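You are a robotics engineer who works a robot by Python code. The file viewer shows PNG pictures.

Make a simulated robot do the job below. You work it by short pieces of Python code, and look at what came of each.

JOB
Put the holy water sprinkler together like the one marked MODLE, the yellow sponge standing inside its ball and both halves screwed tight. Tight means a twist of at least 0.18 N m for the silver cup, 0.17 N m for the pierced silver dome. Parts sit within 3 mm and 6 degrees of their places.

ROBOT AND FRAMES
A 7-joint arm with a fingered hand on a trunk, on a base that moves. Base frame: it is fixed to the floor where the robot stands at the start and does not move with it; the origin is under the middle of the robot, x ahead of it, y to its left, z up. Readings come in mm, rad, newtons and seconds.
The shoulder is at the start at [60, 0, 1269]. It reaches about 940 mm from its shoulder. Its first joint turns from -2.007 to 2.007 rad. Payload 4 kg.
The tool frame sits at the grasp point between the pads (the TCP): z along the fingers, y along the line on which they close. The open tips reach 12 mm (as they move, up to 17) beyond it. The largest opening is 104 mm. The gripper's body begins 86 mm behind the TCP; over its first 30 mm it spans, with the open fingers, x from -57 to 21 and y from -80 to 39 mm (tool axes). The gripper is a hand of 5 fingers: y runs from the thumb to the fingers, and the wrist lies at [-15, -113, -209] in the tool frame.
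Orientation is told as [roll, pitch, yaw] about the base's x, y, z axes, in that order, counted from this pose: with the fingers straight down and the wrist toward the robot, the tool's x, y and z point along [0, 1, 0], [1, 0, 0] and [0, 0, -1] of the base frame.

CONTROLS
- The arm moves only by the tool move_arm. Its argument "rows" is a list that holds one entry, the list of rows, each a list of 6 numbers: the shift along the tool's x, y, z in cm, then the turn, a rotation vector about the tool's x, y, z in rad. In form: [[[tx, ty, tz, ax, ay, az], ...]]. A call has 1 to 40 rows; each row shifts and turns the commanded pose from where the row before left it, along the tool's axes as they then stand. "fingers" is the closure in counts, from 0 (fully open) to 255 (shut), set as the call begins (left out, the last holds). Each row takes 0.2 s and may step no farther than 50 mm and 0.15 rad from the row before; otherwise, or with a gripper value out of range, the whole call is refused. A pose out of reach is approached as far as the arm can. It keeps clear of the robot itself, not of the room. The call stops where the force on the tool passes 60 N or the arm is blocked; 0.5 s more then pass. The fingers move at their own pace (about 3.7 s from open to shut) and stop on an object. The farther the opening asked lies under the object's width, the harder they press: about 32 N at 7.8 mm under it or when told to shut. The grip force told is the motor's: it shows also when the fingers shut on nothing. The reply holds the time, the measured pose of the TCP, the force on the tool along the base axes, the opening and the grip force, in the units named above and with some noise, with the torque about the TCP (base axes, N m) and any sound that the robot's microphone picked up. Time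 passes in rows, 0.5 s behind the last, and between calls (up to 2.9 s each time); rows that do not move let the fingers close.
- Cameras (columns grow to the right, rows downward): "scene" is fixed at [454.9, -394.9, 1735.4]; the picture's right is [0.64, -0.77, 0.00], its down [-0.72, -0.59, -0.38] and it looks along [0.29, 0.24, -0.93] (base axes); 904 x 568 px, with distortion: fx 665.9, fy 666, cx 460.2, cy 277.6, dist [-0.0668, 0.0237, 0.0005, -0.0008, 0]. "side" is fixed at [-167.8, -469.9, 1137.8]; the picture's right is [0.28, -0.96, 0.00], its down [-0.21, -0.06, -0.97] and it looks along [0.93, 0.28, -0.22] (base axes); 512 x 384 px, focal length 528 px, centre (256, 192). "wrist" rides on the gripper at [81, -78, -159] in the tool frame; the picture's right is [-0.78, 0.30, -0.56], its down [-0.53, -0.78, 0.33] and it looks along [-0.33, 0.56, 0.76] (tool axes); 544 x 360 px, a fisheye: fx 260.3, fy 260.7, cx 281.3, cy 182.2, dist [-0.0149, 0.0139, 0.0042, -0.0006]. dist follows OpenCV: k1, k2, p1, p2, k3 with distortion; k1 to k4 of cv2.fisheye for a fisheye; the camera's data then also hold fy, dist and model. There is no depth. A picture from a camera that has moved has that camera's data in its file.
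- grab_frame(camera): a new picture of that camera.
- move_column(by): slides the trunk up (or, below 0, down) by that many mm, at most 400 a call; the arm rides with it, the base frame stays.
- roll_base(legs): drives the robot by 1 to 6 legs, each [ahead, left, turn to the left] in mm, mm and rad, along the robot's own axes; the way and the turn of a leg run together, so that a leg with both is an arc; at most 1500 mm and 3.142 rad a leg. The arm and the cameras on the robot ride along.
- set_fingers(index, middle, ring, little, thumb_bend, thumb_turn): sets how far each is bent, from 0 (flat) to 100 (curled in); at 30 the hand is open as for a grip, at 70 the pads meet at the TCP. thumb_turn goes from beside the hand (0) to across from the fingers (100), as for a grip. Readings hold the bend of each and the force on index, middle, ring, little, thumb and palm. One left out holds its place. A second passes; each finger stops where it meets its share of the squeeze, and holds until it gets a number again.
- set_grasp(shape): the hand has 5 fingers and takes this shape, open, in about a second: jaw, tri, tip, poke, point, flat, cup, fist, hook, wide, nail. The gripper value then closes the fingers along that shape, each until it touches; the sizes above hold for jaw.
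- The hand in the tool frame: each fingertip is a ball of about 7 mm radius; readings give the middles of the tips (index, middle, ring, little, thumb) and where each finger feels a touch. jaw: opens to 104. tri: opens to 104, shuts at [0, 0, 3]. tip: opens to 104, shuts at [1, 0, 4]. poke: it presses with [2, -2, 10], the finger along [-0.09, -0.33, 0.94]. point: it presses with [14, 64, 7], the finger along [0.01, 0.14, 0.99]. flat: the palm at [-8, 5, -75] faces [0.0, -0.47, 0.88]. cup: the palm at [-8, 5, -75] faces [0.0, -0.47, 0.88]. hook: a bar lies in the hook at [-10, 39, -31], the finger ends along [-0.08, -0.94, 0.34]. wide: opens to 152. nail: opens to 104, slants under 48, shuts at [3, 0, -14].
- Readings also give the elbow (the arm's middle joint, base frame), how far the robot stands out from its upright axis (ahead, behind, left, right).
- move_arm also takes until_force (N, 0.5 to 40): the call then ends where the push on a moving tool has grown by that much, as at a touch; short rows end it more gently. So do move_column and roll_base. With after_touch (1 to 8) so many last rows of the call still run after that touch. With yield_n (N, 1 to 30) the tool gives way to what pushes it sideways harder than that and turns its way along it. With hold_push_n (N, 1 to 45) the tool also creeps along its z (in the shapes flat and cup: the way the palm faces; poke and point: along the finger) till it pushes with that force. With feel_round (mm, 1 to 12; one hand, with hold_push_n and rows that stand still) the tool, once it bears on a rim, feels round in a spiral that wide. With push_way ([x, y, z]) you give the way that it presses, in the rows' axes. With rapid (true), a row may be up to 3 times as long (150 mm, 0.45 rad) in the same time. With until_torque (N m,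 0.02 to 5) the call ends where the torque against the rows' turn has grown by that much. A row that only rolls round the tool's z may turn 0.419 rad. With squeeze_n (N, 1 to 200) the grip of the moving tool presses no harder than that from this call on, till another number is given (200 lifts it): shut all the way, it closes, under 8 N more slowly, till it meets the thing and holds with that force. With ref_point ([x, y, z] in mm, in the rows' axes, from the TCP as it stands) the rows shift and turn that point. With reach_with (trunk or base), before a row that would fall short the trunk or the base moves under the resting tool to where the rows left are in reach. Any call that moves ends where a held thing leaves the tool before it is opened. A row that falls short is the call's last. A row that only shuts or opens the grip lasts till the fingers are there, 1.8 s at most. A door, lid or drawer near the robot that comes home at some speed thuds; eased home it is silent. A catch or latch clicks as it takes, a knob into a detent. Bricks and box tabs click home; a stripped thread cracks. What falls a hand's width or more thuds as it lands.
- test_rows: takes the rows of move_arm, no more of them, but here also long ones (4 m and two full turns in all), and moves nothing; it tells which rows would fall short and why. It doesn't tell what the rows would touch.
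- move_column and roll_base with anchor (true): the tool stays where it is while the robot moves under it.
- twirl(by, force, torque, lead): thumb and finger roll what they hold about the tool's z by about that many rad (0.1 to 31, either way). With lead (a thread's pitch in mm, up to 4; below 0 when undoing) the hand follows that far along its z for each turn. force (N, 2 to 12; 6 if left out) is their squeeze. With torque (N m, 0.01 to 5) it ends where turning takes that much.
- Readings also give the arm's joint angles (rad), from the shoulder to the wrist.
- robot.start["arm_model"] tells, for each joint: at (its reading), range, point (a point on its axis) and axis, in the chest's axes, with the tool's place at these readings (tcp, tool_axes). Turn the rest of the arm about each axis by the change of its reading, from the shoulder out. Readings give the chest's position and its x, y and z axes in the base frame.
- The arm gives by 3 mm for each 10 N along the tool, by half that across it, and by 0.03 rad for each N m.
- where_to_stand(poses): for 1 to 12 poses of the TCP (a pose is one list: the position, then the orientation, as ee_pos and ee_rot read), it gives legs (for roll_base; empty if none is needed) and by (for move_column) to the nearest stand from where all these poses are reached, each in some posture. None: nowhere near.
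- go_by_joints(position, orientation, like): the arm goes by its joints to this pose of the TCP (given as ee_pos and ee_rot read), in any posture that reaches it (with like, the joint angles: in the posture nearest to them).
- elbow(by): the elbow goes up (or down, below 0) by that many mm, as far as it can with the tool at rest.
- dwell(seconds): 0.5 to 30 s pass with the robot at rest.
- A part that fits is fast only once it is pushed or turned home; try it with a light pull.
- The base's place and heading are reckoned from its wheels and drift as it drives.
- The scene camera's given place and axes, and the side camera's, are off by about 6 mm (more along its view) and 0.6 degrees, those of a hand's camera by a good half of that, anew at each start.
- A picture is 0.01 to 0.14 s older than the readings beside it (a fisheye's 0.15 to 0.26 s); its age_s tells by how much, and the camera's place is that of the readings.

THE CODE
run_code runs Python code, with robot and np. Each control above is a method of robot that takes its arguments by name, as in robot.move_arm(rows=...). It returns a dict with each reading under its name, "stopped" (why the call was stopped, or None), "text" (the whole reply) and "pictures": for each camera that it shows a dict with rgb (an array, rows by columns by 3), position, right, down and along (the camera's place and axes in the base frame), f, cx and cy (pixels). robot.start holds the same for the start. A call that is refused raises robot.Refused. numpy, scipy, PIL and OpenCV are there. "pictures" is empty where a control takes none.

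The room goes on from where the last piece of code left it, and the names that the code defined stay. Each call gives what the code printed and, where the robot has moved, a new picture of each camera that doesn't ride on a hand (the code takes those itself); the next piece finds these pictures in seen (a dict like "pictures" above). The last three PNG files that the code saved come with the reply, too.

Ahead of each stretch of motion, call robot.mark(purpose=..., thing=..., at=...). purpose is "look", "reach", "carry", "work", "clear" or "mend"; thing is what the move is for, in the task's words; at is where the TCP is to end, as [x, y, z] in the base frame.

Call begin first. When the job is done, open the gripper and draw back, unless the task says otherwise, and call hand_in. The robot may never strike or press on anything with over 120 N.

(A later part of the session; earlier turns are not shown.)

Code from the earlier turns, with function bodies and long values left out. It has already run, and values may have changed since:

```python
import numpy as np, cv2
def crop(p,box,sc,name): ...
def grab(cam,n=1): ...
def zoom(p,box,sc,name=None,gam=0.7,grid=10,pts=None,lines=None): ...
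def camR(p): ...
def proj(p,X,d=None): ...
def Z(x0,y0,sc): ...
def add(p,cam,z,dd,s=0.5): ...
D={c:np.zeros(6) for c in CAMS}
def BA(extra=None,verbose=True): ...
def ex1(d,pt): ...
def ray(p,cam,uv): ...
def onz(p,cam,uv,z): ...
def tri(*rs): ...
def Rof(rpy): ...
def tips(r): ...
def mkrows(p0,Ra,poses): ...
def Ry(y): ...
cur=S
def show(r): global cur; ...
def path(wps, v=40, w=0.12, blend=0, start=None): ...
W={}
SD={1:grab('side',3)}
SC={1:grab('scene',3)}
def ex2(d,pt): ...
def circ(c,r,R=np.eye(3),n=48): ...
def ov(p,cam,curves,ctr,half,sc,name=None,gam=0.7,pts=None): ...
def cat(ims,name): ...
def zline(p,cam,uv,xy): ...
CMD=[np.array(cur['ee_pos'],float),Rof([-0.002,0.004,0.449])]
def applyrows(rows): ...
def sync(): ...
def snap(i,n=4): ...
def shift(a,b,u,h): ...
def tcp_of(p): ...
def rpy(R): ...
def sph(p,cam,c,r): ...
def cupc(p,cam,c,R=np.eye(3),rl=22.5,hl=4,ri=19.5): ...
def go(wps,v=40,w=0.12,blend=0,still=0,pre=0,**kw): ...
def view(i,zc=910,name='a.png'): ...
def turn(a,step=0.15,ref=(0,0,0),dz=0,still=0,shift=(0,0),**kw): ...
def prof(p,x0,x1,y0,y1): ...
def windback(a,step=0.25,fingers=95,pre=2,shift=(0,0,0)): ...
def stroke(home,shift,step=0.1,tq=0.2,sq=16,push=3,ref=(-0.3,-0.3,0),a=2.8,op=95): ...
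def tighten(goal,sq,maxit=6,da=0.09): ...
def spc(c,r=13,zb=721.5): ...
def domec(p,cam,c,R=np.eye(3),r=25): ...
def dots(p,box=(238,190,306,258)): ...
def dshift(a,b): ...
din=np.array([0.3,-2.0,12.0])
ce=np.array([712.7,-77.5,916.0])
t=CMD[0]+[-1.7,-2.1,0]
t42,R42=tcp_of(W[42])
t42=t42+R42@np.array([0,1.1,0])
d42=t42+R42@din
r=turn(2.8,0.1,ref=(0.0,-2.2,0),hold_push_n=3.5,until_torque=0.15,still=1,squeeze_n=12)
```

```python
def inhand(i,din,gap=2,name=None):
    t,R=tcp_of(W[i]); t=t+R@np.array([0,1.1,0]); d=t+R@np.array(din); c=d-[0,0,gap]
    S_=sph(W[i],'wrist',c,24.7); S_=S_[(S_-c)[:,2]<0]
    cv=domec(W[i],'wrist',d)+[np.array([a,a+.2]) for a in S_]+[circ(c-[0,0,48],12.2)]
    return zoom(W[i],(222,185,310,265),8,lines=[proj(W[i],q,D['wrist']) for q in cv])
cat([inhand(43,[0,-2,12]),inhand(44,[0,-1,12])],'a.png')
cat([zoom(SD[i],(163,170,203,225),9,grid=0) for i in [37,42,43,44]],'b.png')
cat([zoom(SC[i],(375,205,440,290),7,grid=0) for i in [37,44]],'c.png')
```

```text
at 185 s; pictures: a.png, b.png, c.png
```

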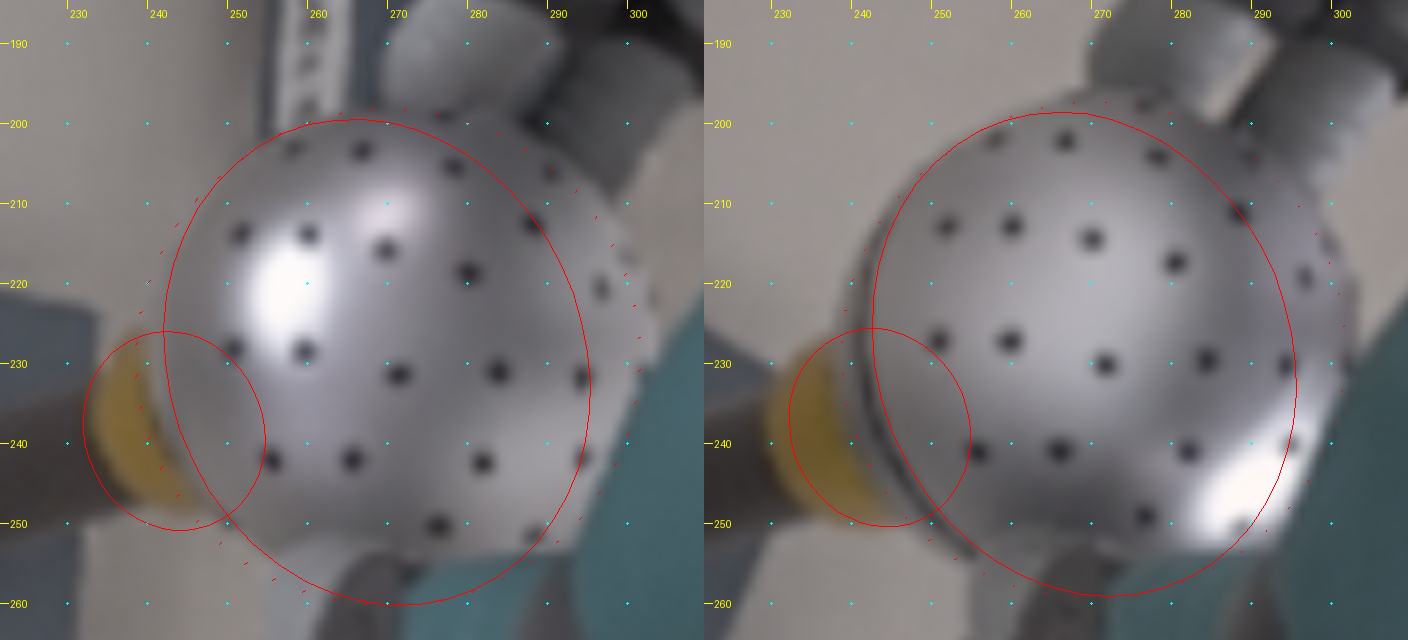

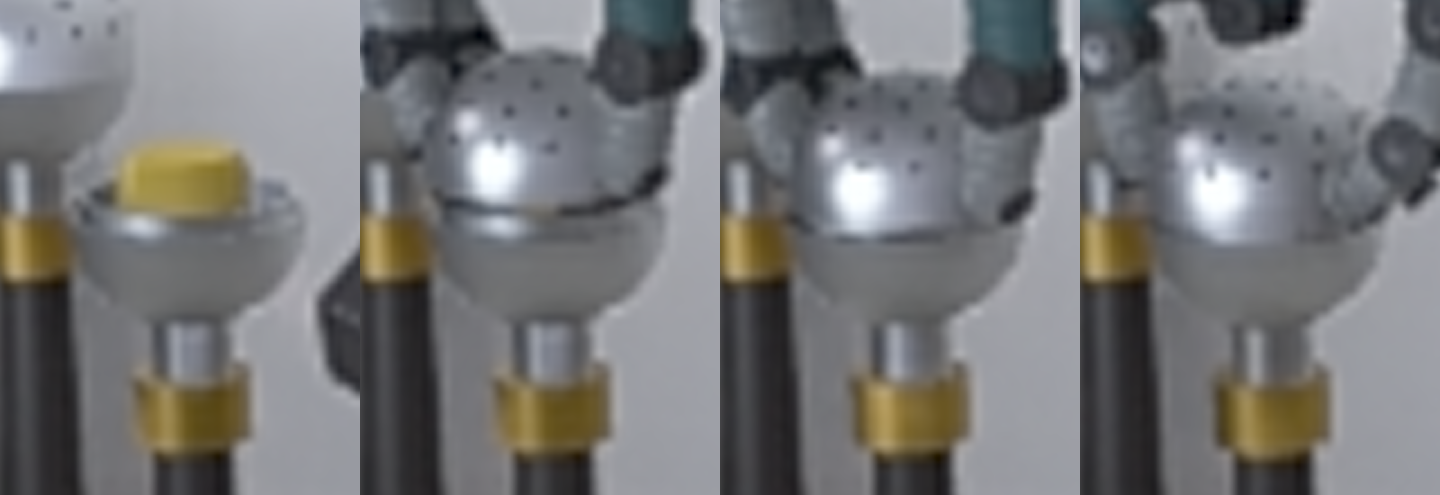

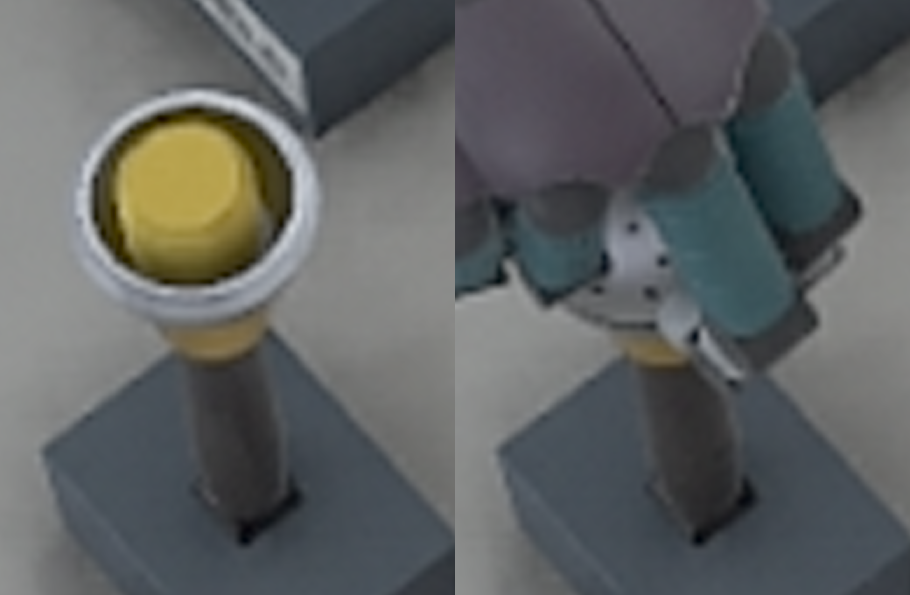

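```python
r=windback(1.056-cur['ee_rot'][2],pre=1,shift=(4.3,3.5,0.2),fingers=92)
snap(45,4); view(45)
cat([inhand(45,[0,-1.5,11]),zoom(SD[45],(163,170,203,225),11,grid=0)],'b.png')
```

```text
stopped : None | time : 189.3 | ee_pos : [714.6, -79.7, 928.1] | ee_rot : [0.001, 0.007, 1.055] | force : [0.8, -0.1, -1.5] | moment : [0.02, 0.01, 0.01] | opening : 66.8 | grip_force : 0.1 | finger forces : [0.0, 0.0, 0.0, 0.1, 0.0, 0.0] | fingertips : [[8.3, 40.4, 4.3], [-7.4, 39.6, 3.5], [-25.0, -7.1, -55.5], [-35.7, -7.9, -61.4], [0.1, -41.1, 3.0]] | joint angles : [0.534, 1.1, 0.637, 0.82, 0.065, 1.134, -1.34] | {"joints allow a turn about the tool's z of": [2.967, -0.349]}
at 189 s; pictures: scene, side, a.png, b.png
```

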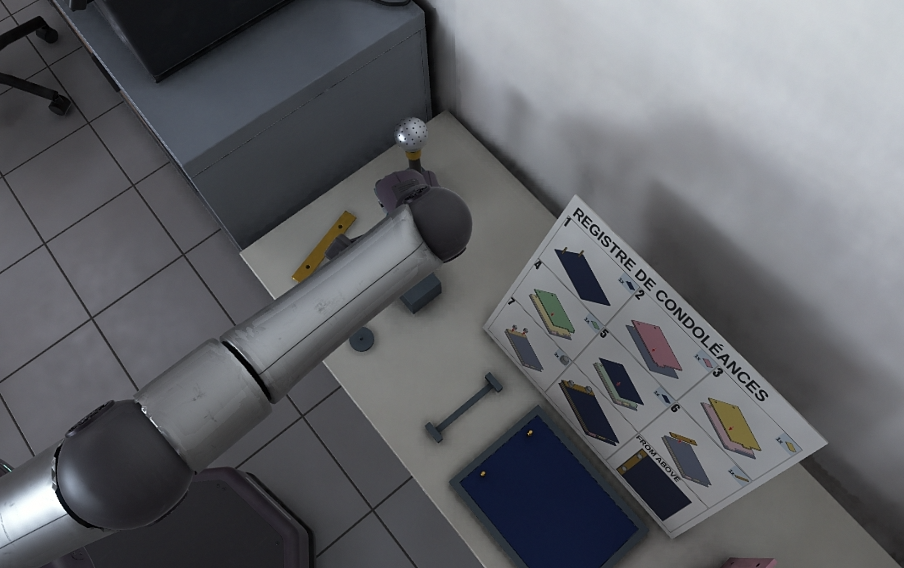

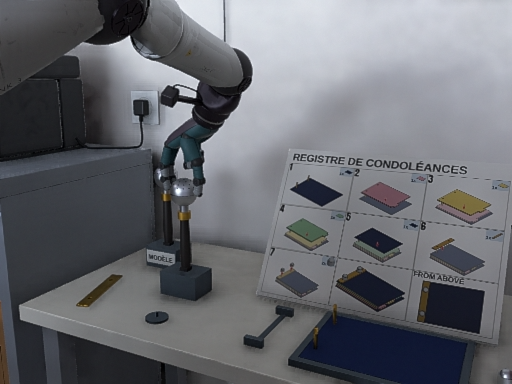

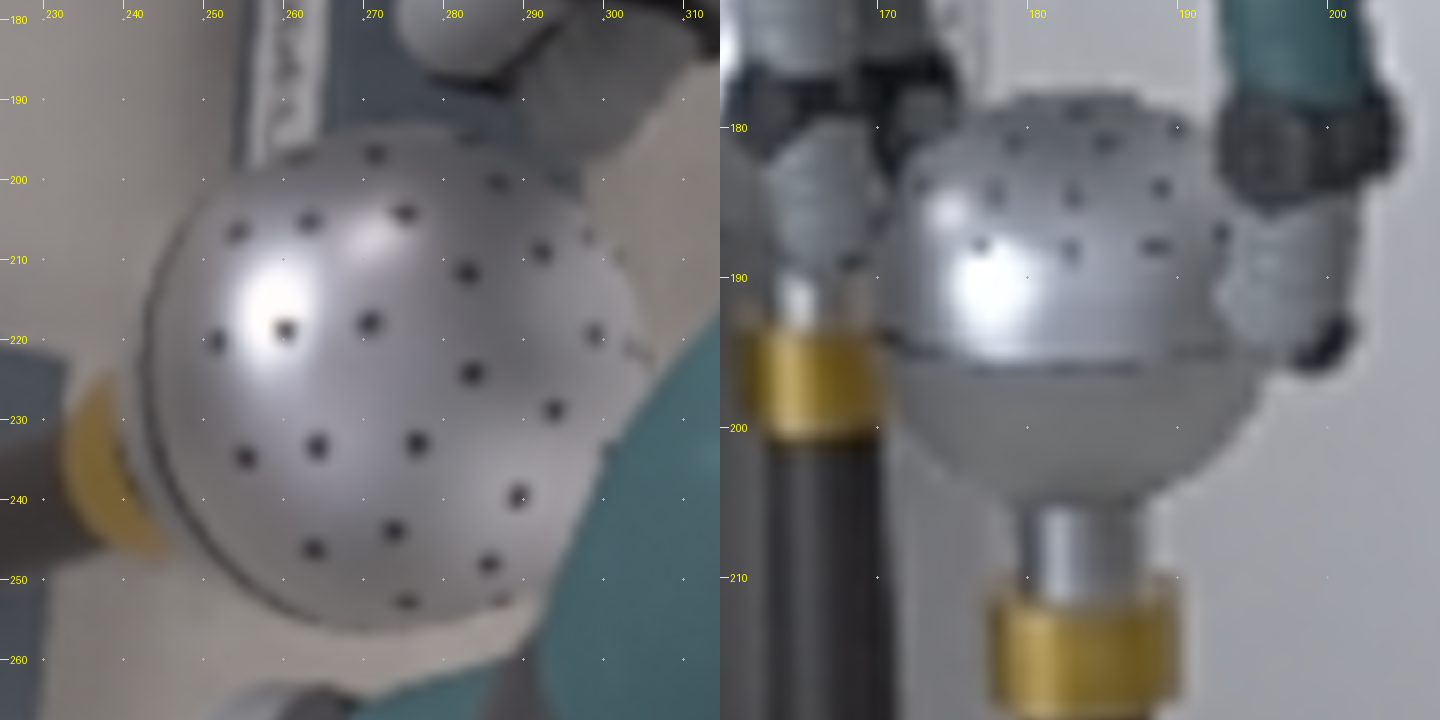

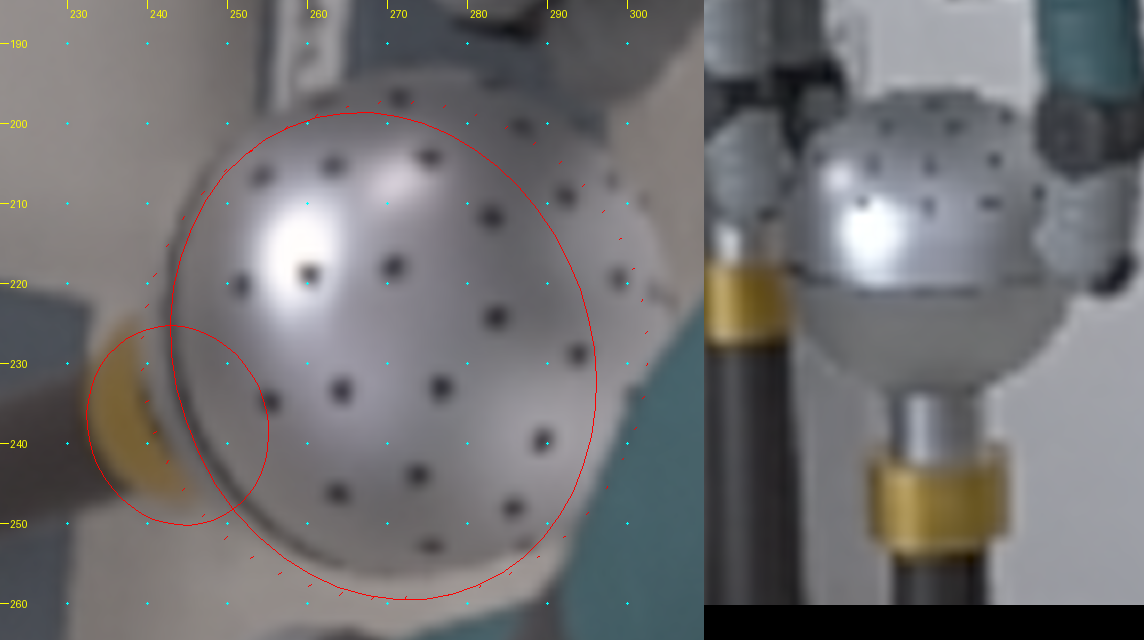

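```python
r=go([(CMD[0]+[-0.3,2.5,0],CMD[1])],still=4,fingers=255,squeeze_n=14)
if r['grip_force']>8 and np.linalg.norm(r['force'])<8:
    W[46]=grab('wrist',2)
    r=turn(2.8,0.09,ref=(0.0,-1.0,0),hold_push_n=3.5,until_torque=0.15,still=1)
snap(47,3); view(47); print(dshift(W[46],W[47]))
```

```text
stopped : None | time : 190.9 | ee_pos : [712.5, -77.0, 926.8] | ee_rot : [0.001, 0.007, 1.053] | force : [-0.6, -0.4, 0.1] | moment : [0.0, -0.01, 0.03] | opening : 41.2 | grip_force : 14.4 | finger forces : [4.9, 6.0, 0.0, 0.0, 11.3, 0.0] | fingertips : [[8.5, 26.3, 3.9], [-8.6, 25.7, 3.7], [-24.9, -6.9, -58.7], [-37.6, -8.5, -62.8], [-0.1, -29.7, 3.6]] | joint angles : [0.532, 1.096, 0.637, 0.829, 0.065, 1.127, -1.337] | {'mean force': [-0.08, 0.13, 0.33], 'touch': [[7.1, 21.6, 4.1], [-7.9, 21.7, 3.8], None, None, [-1.3, -24.6, 2.9]], "joints allow a turn about the tool's z of": [2.967, -0.524]}

cmd [714.3 -77.2 928.1]
stopped : None | time : 198.2 | ee_pos : [712.6, -77.0, 926.3] | ee_rot : [0.005, -0.008, -1.745] | force : [0.2, -0.6, 3.4] | moment : [-0.01, -0.01, 0.06] | opening : 39.7 | grip_force : 13.7 | finger forces : [6.4, 7.8, 0.0, 0.0, 13.4, 0.0] | fingertips : [[9.6, 24.0, 4.4], [-8.6, 25.7, 3.7], [-25.5, -4.6, -66.2], [-37.8, -5.9, -69.2], [-0.3, -31.0, 2.6]] | joint angles : [-0.314, 1.225, -0.878, 0.667, 0.161, 1.475, 1.632] | {'touch': [[7.3, 20.9, 4.2], [-7.5, 20.6, 3.9], None, None, [-0.8, -25.8, 2.9]], "joints allow a turn about the tool's z of": [0.175, -3.316]}

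(array([ 0.79, -0.44]), array([0.19, 0.19]), 11)
at 198 s; pictures: scene, side, a.png
```

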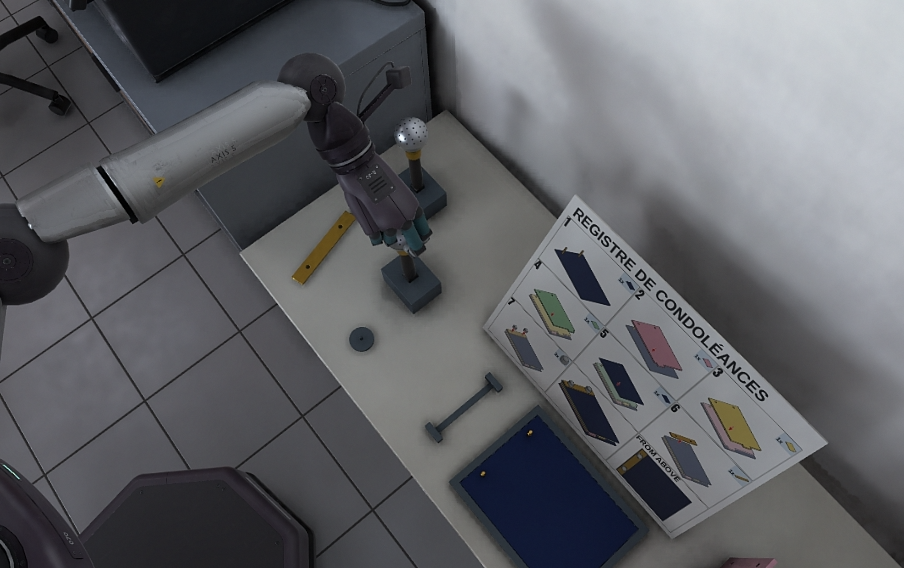

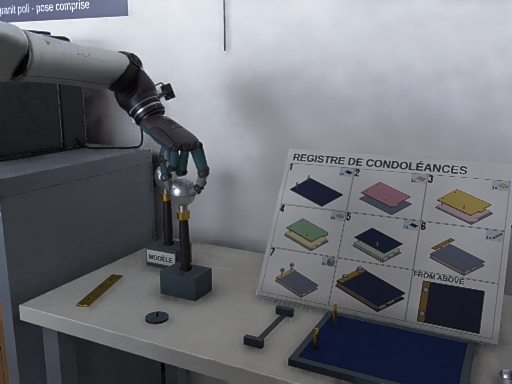

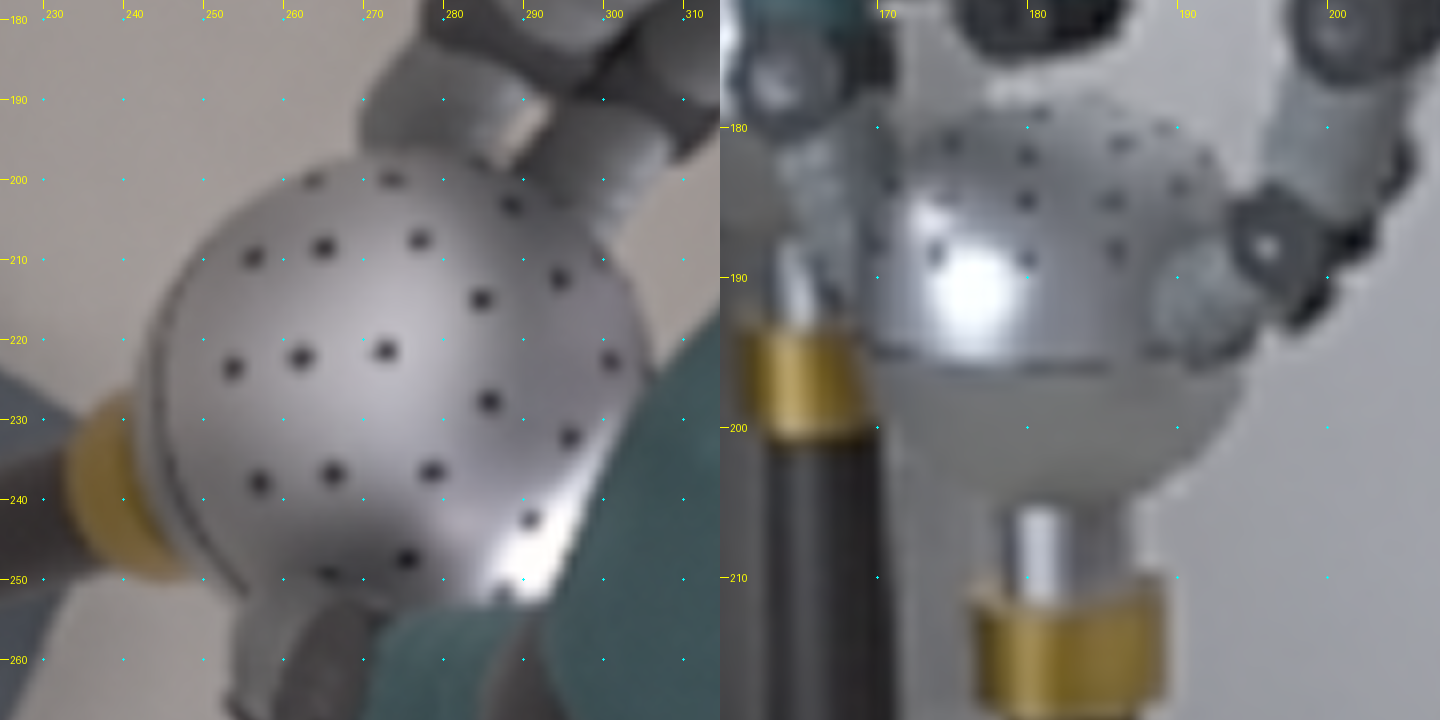

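```python
r=stroke([713.2,-77.3,926.6],(1.5,0.3,2.2),step=0.08,tq=0.15,sq=16,push=3.5,ref=(0,-0.8,0),op=92)
print(r['text'])
snap(48,3); view(48)
```

```text
stopped : None | time : 202.4 | ee_pos : [714.0, -78.3, 927.3] | ee_rot : [-0.002, 0.003, 1.06] | force : [0.1, 0.4, 0.6] | moment : [-0.02, 0.01, -0.03] | opening : 67.1 | grip_force : 0.0 | finger forces : [0.0, 0.0, 0.0, 0.0, 0.1, 0.1] | fingertips : [[9.1, 40.6, 3.4], [-8.7, 40.7, 3.9], [-24.9, -6.6, -56.3], [-36.8, -8.4, -62.3], [-0.4, -40.9, 3.1]] | joint angles : [0.539, 1.105, 0.654, 0.82, 0.049, 1.133, -1.34] | {"joints allow a turn about the tool's z of": [2.967, -0.349]}

off [-0.8  1.  -0.7]
stopped : None | time : 204.2 | ee_pos : [714.4, -78.3, 926.7] | ee_rot : [0.002, 0.003, 1.059] | force : [0.0, 0.1, -0.3] | moment : [-0.01, 0.01, 0.0] | opening : 40.6 | grip_force : 16.3 | finger forces : [8.0, 7.2, 0.0, 0.0, 15.4, 0.0] | fingertips : [[8.5, 26.0, 3.9], [-9.3, 26.3, 4.0], [-25.3, -6.9, -60.7], [-35.8, -6.9, -66.9], [-0.1, -29.9, 3.0]] | joint angles : [0.539, 1.107, 0.654, 0.82, 0.049, 1.133, -1.337] | {'mean force': [0.15, -0.02, 0.09], 'touch': [[8.7, 21.9, 3.8], [-6.6, 21.0, 4.0], None, None, [1.1, -24.8, 3.4]], "joints allow a turn about the tool's z of": [2.967, -0.349]}

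cmd [714.  -78.3 927.3]
stopped : None | time : 211.8 | ee_pos : [713.4, -79.8, 925.3] | ee_rot : [0.002, -0.007, -1.74] | force : [-1.0, 0.4, 4.0] | moment : [0.09, -0.03, 0.05] | opening : 39.2 | grip_force : 15.7 | finger forces : [7.7, 8.2, 0.0, 0.1, 15.9, 0.1] | fingertips : [[8.5, 26.0, 3.9], [-9.3, 26.3, 4.0], [-25.4, -4.6, -64.2], [-37.5, -6.5, -71.5], [-0.1, -29.9, 3.0]] | joint angles : [-0.309, 1.225, -0.869, 0.667, 0.154, 1.468, 1.628] | {'touch': [[8.1, 21.6, 3.9], [-6.5, 21.9, 4.2], None, None, [-0.5, -25.0, 3.3]], "joints allow a turn about the tool's z of": [0.175, -3.316]}

time: 211.8
ee_pos: [713.4, -79.8, 925.3]
ee_rot: [0.002, -0.007, -1.74]
force: [-1.0, 0.4, 4.0]
moment: [0.09, -0.03, 0.05]
opening: 39.2
grip_force: 15.7
shape: tri
bend: [55.0, 56.0, 100.0, 100.0, 55.0, 100.0]
finger forces: [7.7, 8.2, 0.0, 0.1, 15.9, 0.1]
fingertips: [[8.5, 26.0, 3.9], [-9.3, 26.3, 4.0], [-25.4, -4.6, -64.2], [-37.5, -6.5, -71.5], [-0.1, -29.9, 3.0]]
touch: [[8.1, 21.6, 3.9], [-6.5, 21.9, 4.2], -, -, [-0.5, -25.0, 3.3]]
joint angles: [-0.309, 1.225, -0.869, 0.667, 0.154, 1.468, 1.628]
elbow: [375.0, 96.3, 1175.2]
joints allow a turn about the tool's z of: [0.175, -3.316]
trunk travel left (down, up): [-635.0, 355.0]
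robot x, y, heading: [-0.7, -2.1, 0.001]
stands out: [763.0, 276.0, 276.0, 276.0]
chest position: [2.0, 0.5, 1055.1]
chest axes: [[1.0, 0.0, -0.002], [0.0, 1.0, -0.001], [0.002, 0.001, 1.0]]
at 212 s; pictures: scene, side, a.png
```

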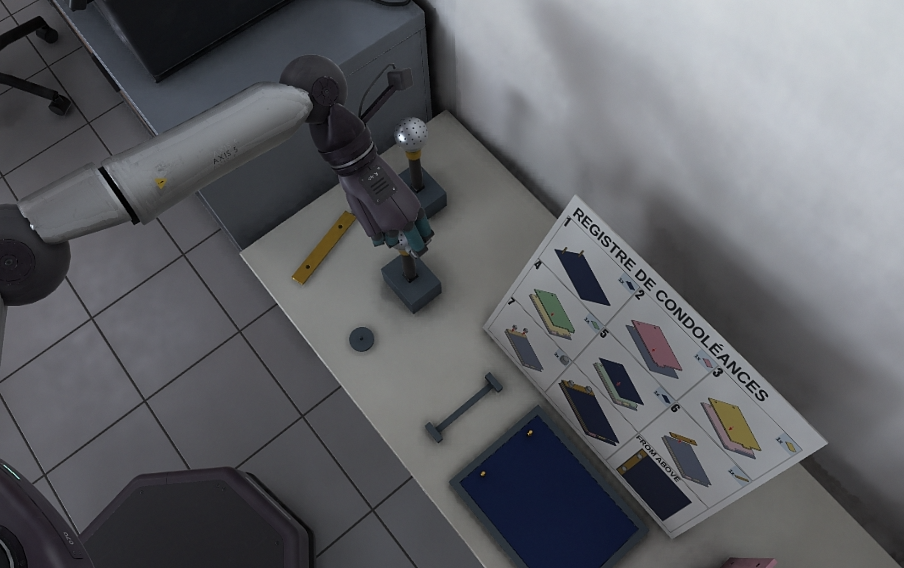

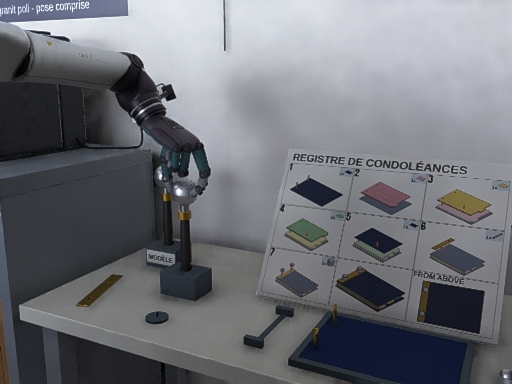

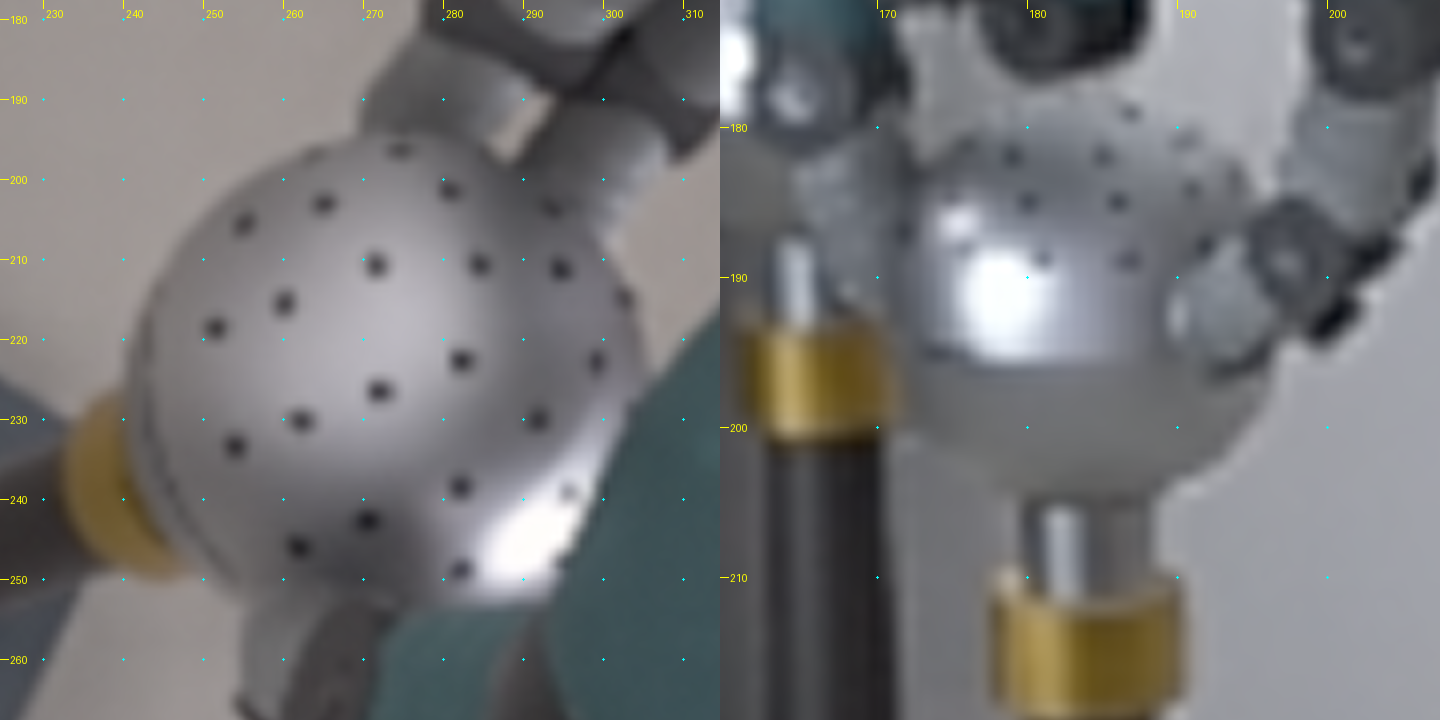

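```python
r=stroke([713.2,-77.3,926.3],(0.2,3.6,2.6),step=0.075,tq=0.16,sq=18,push=3.5,ref=(0,-0.8,0),op=92)
print(r['text'])
snap(49,3); view(49)
```

```text
stopped : None | time : 216.7 | ee_pos : [714.3, -77.0, 926.1] | ee_rot : [0.001, 0.006, 1.051] | force : [-0.1, -0.5, 0.1] | moment : [0.02, -0.02, 0.0] | opening : 66.8 | grip_force : 0.1 | finger forces : [0.1, 0.0, 0.0, 0.1, 0.1, 0.0] | fingertips : [[8.8, 41.4, 3.9], [-8.4, 40.0, 3.3], [-25.6, -7.6, -54.8], [-37.1, -8.0, -62.1], [-0.6, -42.1, 2.9]] | joint angles : [0.545, 1.105, 0.667, 0.831, 0.035, 1.122, -1.326] | {"joints allow a turn about the tool's z of": [2.967, -0.524]}

off [-1.1 -0.3  0.2]
stopped : None | time : 218.7 | ee_pos : [714.4, -76.8, 925.8] | ee_rot : [0.001, 0.007, 1.054] | force : [-0.2, 0.0, 0.0] | moment : [-0.03, -0.04, 0.0] | opening : 39.4 | grip_force : 18.1 | finger forces : [7.7, 8.6, 0.1, 0.0, 16.8, 0.0] | fingertips : [[8.1, 25.8, 4.6], [-9.1, 26.6, 4.4], [-24.6, -7.3, -60.6], [-36.3, -6.7, -66.9], [1.4, -28.7, 2.4]] | joint angles : [0.543, 1.107, 0.665, 0.831, 0.035, 1.122, -1.325] | {'mean force': [-0.11, 0.04, 0.11], 'touch': [[5.5, 22.8, 3.8], [-9.3, 21.8, 4.3], None, None, [0.3, -25.4, 3.3]], "joints allow a turn about the tool's z of": [2.967, -0.524]}

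cmd [714.3 -77.  926.1]
stopped : None | time : 226.8 | ee_pos : [713.7, -78.7, 924.5] | ee_rot : [0.004, -0.005, -1.741] | force : [0.3, -0.8, 5.0] | moment : [-0.04, 0.0, -0.01] | opening : 39.3 | grip_force : 18.2 | finger forces : [8.6, 9.6, 0.0, 0.1, 16.9, 0.0] | fingertips : [[8.1, 25.8, 4.6], [-9.1, 26.6, 4.4], [-25.6, -3.7, -66.4], [-36.9, -5.1, -70.4], [1.4, -28.7, 2.4]] | joint angles : [-0.312, 1.223, -0.864, 0.675, 0.148, 1.464, 1.632] | {'touch': [[7.9, 21.3, 4.2], [-8.0, 22.4, 4.1], None, None, [-0.3, -25.3, 2.4]], "joints allow a turn about the tool's z of": [0.175, -3.316]}

time: 226.8
ee_pos: [713.7, -78.7, 924.5]
ee_rot: [0.004, -0.005, -1.741]
force: [0.3, -0.8, 5.0]
moment: [-0.04, 0.0, -0.01]
opening: 39.3
grip_force: 18.2
shape: tri
bend: [55.0, 55.0, 100.0, 100.0, 55.0, 100.0]
finger forces: [8.6, 9.6, 0.0, 0.1, 16.9, 0.0]
fingertips: [[8.1, 25.8, 4.6], [-9.1, 26.6, 4.4], [-25.6, -3.7, -66.4], [-36.9, -5.1, -70.4], [1.4, -28.7, 2.4]]
touch: [[7.9, 21.3, 4.2], [-8.0, 22.4, 4.1], -, -, [-0.3, -25.3, 2.4]]
joint angles: [-0.312, 1.223, -0.864, 0.675, 0.148, 1.464, 1.632]
elbow: [373.8, 99.9, 1172.3]
joints allow a turn about the tool's z of: [0.175, -3.316]
trunk travel left (down, up): [-635.0, 355.0]
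robot x, y, heading: [-0.7, -2.1, 0.001]
stands out: [762.0, 276.0, 276.0, 276.0]
chest position: [2.0, 0.1, 1055.7]
chest axes: [[1.0, 0.0, -0.002], [0.0, 1.0, -0.0008], [0.002, 0.0008, 1.0]]
at 227 s; pictures: scene, side, a.png
```

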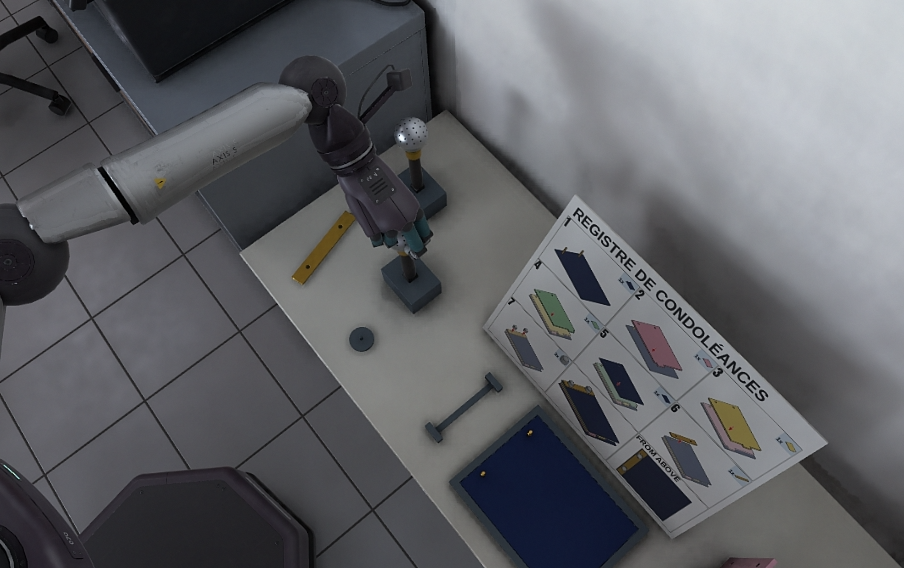

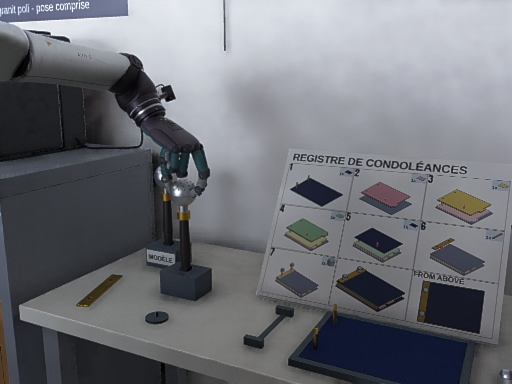

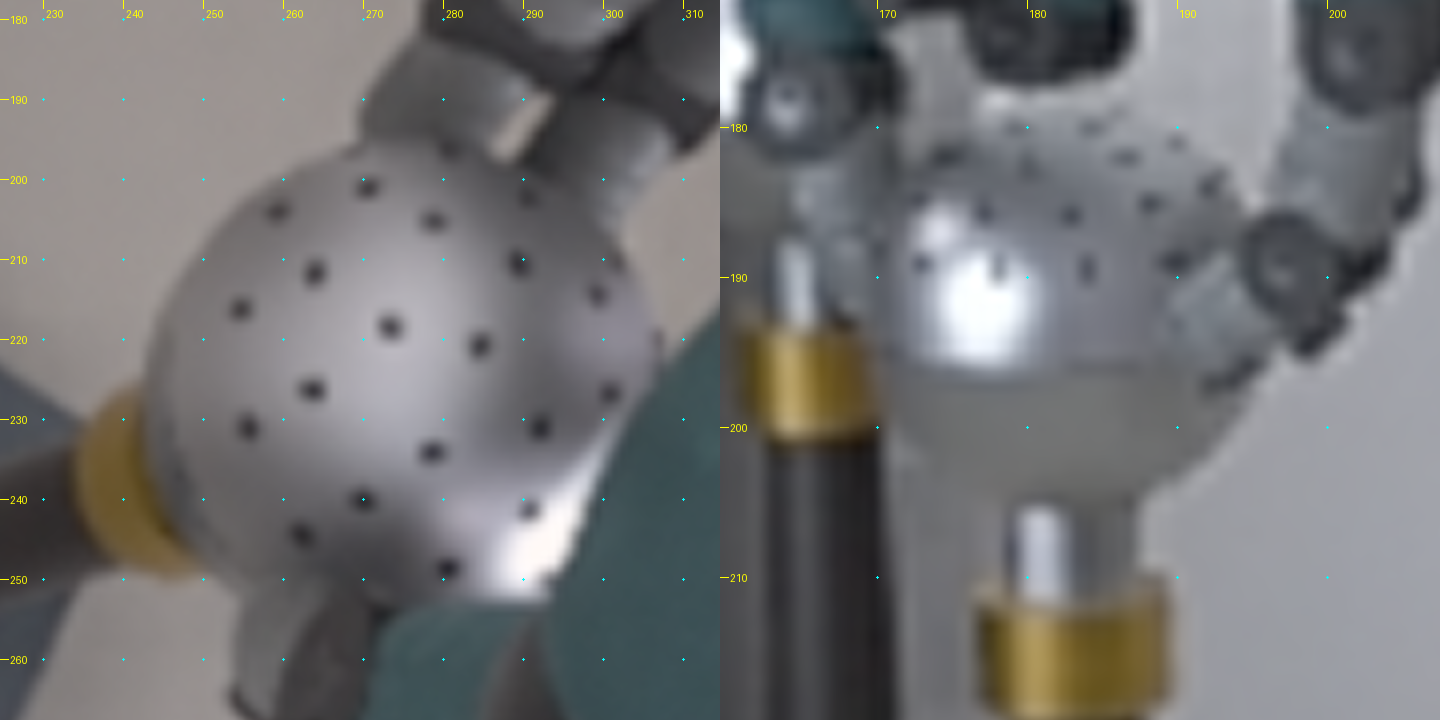

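```python
r=stroke([713.2,-77.3,926.2],(-0.2,2.0,3.6),step=0.075,tq=0.16,sq=18,push=3.5,ref=(0,-0.8,0),op=92)
print(r['text'])
snap(50,3); view(50)
```

```text
stopped : None | time : 231.1 | ee_pos : [711.9, -75.7, 924.7] | ee_rot : [0.002, 0.003, 1.053] | force : [0.1, -0.5, 1.1] | moment : [0.0, -0.01, 0.02] | opening : 66.3 | grip_force : 0.0 | finger forces : [0.1, 0.1, 0.1, 0.0, 0.0, 0.1] | fingertips : [[9.3, 39.3, 3.8], [-9.4, 40.4, 4.2], [-25.0, -7.0, -54.8], [-36.6, -7.8, -61.4], [0.2, -42.0, 2.5]] | joint angles : [0.55, 1.103, 0.675, 0.843, 0.03, 1.115, -1.325] | {"joints allow a turn about the tool's z of": [2.967, -0.524]}

off [ 1.3 -1.6  1.5]
stopped : None | time : 233.1 | ee_pos : [712.0, -75.9, 924.4] | ee_rot : [0.002, 0.004, 1.05] | force : [0.8, -0.4, 0.5] | moment : [0.0, 0.03, 0.01] | opening : 39.1 | grip_force : 12.3 | finger forces : [8.1, 9.1, 0.0, 0.0, 16.0, 0.0] | fingertips : [[8.8, 24.8, 3.9], [-9.0, 26.3, 4.5], [-23.9, -6.4, -62.0], [-36.0, -7.0, -67.4], [0.1, -29.9, 2.6]] | joint angles : [0.55, 1.103, 0.674, 0.843, 0.03, 1.114, -1.321] | {'mean force': [0.08, 0.07, -0.02], 'touch': [[7.6, 20.8, 4.4], [-7.1, 23.0, 4.1], None, None, [-2.6, -26.1, 2.7]], "joints allow a turn about the tool's z of": [2.967, -0.524]}

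cmd [711.9 -75.7 924.7]
stopped : stopped in row 20: the torque grew by the amount asked; the commanded pose is now the measured one | time : 237.9 | ee_pos : [713.4, -75.2, 923.1] | ee_rot : [-0.003, -0.009, -0.337] | force : [1.1, 0.2, -0.4] | moment : [0.0, 0.03, 0.16] | opening : 37.9 | grip_force : 18.0 | finger forces : [8.6, 9.3, 0.0, 0.0, 15.3, 0.1] | fingertips : [[8.8, 24.8, 3.9], [-9.0, 26.3, 4.5], [-24.9, -3.9, -64.8], [-37.4, -4.7, -69.7], [0.1, -29.9, 2.6]] | joint angles : [-0.07, 0.768, -0.265, 1.347, 0.044, 0.408, 0.239] | {'touch': [[8.5, 20.9, 3.8], [-7.7, 22.7, 3.5], None, None, [-1.6, -25.1, 2.8]], "joints allow a turn about the tool's z of": [1.745, -1.92], 'stopped in row 20': 'the torque grew by the amount asked; the commanded pose is now the measured one'}

time: 237.9
ee_pos: [713.4, -75.2, 923.1]
ee_rot: [-0.003, -0.009, -0.337]
force: [1.1, 0.2, -0.4]
moment: [0.0, 0.03, 0.16]
opening: 37.9
grip_force: 18.0
shape: tri
bend: [56.0, 55.0, 100.0, 100.0, 55.0, 100.0]
finger forces: [8.6, 9.3, 0.0, 0.0, 15.3, 0.1]
fingertips: [[8.8, 24.8, 3.9], [-9.0, 26.3, 4.5], [-24.9, -3.9, -64.8], [-37.4, -4.7, -69.7], [0.1, -29.9, 2.6]]
touch: [[8.5, 20.9, 3.8], [-7.7, 22.7, 3.5], -, -, [-1.6, -25.1, 2.8]]
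joint angles: [-0.07, 0.768, -0.265, 1.347, 0.044, 0.408, 0.239]
elbow: [302.0, 18.1, 1305.5]
joints allow a turn about the tool's z of: [1.745, -1.92]
trunk travel left (down, up): [-635.0, 355.0]
robot x, y, heading: [-0.7, -2.1, 0.001]
stands out: [773.0, 276.0, 276.0, 276.0]
chest position: [2.3, 0.5, 1055.5]
chest axes: [[1.0, 0.0, -0.002], [0.0, 1.0, -0.0004], [0.002, 0.0004, 1.0]]
stopped in row 20: the torque grew by the amount asked; the commanded pose is now the measured one
at 238 s; pictures: scene, side, a.png
```

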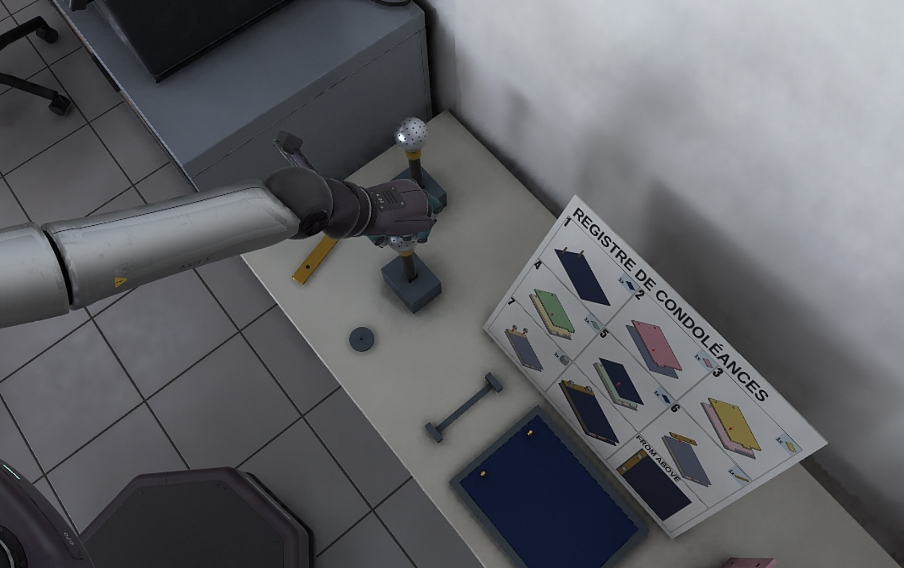

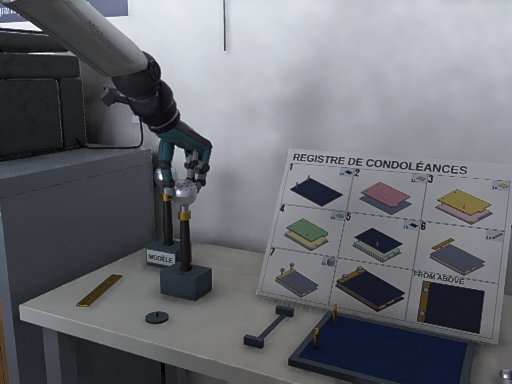

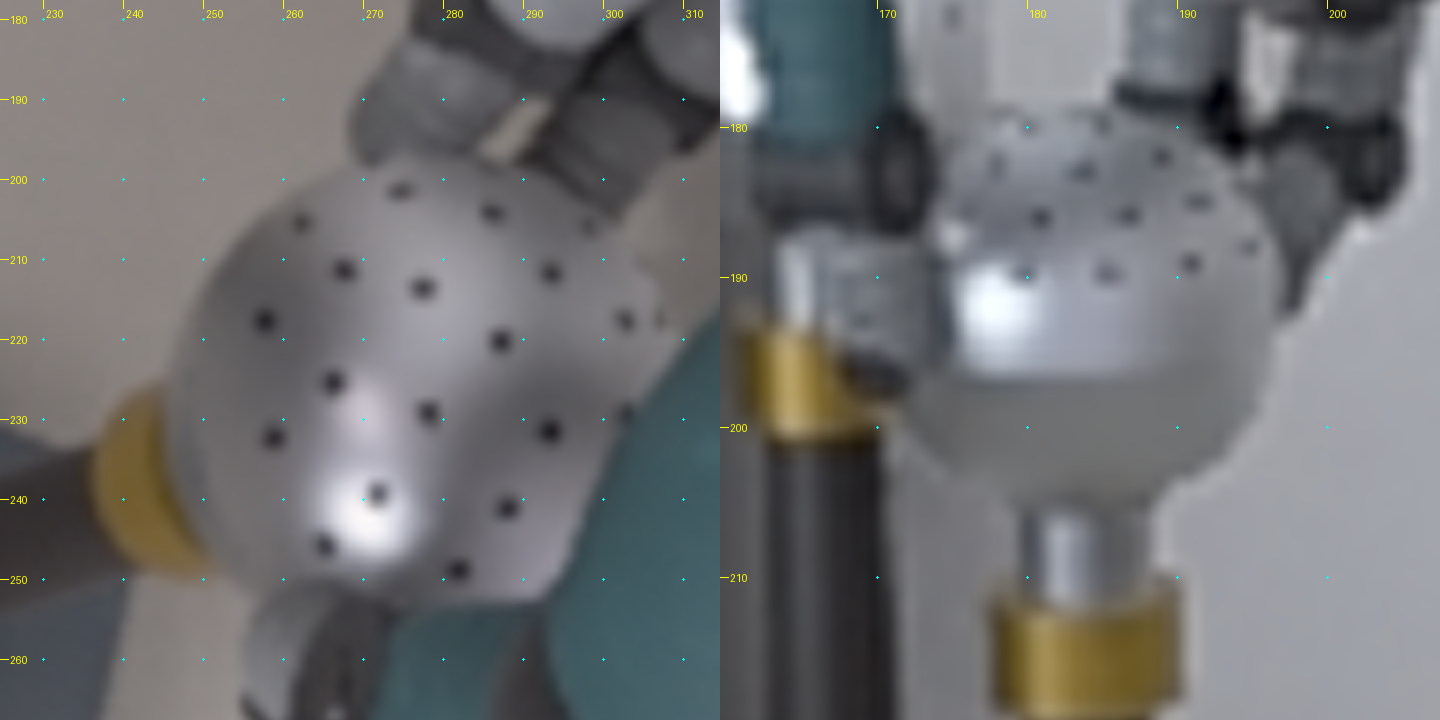

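```python
r=go([(CMD[0]+[-0.3,-1.0,4.8],CMD[1])],pre=1,fingers=132)
r=go([],still=1,fingers=255,squeeze_n=20)
snap(51,3); view(51,name='b.png')
r=turn(0.6,0.03,until_torque=0.17,still=1)
print(r['text'])
snap(52,3); view(52); print(dshift(W[51],W[52]))
```

```text
stopped : None | time : 239.4 | ee_pos : [712.6, -77.5, 928.6] | ee_rot : [-0.004, -0.005, -0.337] | force : [0.5, 0.5, 0.2] | moment : [0.01, 0.01, 0.02] | opening : 50.2 | grip_force : 0.0 | finger forces : [0.1, 0.1, 0.1, 0.0, 0.0, 0.0] | fingertips : [[8.8, 31.8, 4.0], [-8.6, 32.2, 3.6], [-24.9, -6.8, -56.1], [-36.7, -7.9, -63.1], [-0.7, -33.7, 2.7]] | joint angles : [-0.066, 0.761, -0.265, 1.346, 0.042, 0.417, 0.236] | {"joints allow a turn about the tool's z of": [1.745, -1.92]}

cmd [713.1 -76.2 927.9]
stopped : None | time : 240.8 | ee_pos : [713.2, -77.5, 929.1] | ee_rot : [-0.004, -0.005, -0.337] | force : [-1.0, -0.6, 1.5] | moment : [0.01, 0.06, 0.03] | opening : 37.9 | grip_force : 20.0 | finger forces : [8.5, 9.6, 0.0, 0.1, 17.0, 0.1] | fingertips : [[8.8, 26.7, 4.5], [-8.0, 26.4, 4.1], [-25.0, -7.1, -61.3], [-35.7, -7.7, -66.8], [0.2, -29.0, 2.5]] | joint angles : [-0.066, 0.761, -0.265, 1.344, 0.042, 0.421, 0.236] | {'mean force': [-0.46, 0.14, 0.67], 'touch': [[7.1, 21.7, 5.5], [-7.3, 22.6, 5.2], None, None, [-0.9, -24.3, 4.8]], "joints allow a turn about the tool's z of": [1.745, -1.92]}

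cmd [713.1 -76.2 927.9]
stopped : stopped in row 5: the torque grew by the amount asked; the commanded pose is now the measured one | time : 242.6 | ee_pos : [713.5, -76.9, 930.4] | ee_rot : [-0.003, -0.004, -0.446] | force : [0.0, 1.0, 0.6] | moment : [0.03, 0.0, 0.14] | opening : 37.0 | grip_force : 20.1 | finger forces : [7.6, 8.5, 0.1, 0.1, 15.7, 0.0] | fingertips : [[9.6, 26.0, 3.8], [-9.0, 26.9, 4.1], [-24.6, -5.4, -64.9], [-36.9, -4.9, -71.1], [-2.0, -27.4, 3.1]] | joint angles : [-0.157, 0.78, -0.377, 1.333, 0.035, 0.45, 0.386] | {'touch': [[7.0, 22.2, 6.1], [-8.1, 23.4, 5.9], None, None, [-2.0, -23.8, 5.1]], "joints allow a turn about the tool's z of": [1.571, -1.92], 'stopped in row 5': 'the torque grew by the amount asked; the commanded pose is now the measured one'}

time: 242.6
ee_pos: [713.5, -76.9, 930.4]
ee_rot: [-0.003, -0.004, -0.446]
force: [0.0, 1.0, 0.6]
moment: [0.03, 0.0, 0.14]
opening: 37.0
grip_force: 20.1
shape: tri
bend: [56.0, 55.0, 100.0, 100.0, 58.0, 100.0]
finger forces: [7.6, 8.5, 0.1, 0.1, 15.7, 0.0]
fingertips: [[9.6, 26.0, 3.8], [-9.0, 26.9, 4.1], [-24.6, -5.4, -64.9], [-36.9, -4.9, -71.1], [-2.0, -27.4, 3.1]]
touch: [[7.0, 22.2, 6.1], [-8.1, 23.4, 5.9], -, -, [-2.0, -23.8, 5.1]]
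joint angles: [-0.157, 0.78, -0.377, 1.333, 0.035, 0.45, 0.386]
elbow: [301.3, 38.5, 1304.1]
joints allow a turn about the tool's z of: [1.571, -1.92]
trunk travel left (down, up): [-635.0, 355.0]
robot x, y, heading: [-0.7, -2.1, 0.001]
stands out: [771.0, 276.0, 276.0, 276.0]
chest position: [2.2, 0.9, 1055.6]
chest axes: [[1.0, 0.0, -0.0019], [0.0, 1.0, -0.0007], [0.0019, 0.0007, 1.0]]
stopped in row 5: the torque grew by the amount asked; the commanded pose is now the measured one
(array([1.42, 2.58]), array([0.66, 0.72]), 11)
at 243 s; pictures: scene, side, b.png, a.png
```

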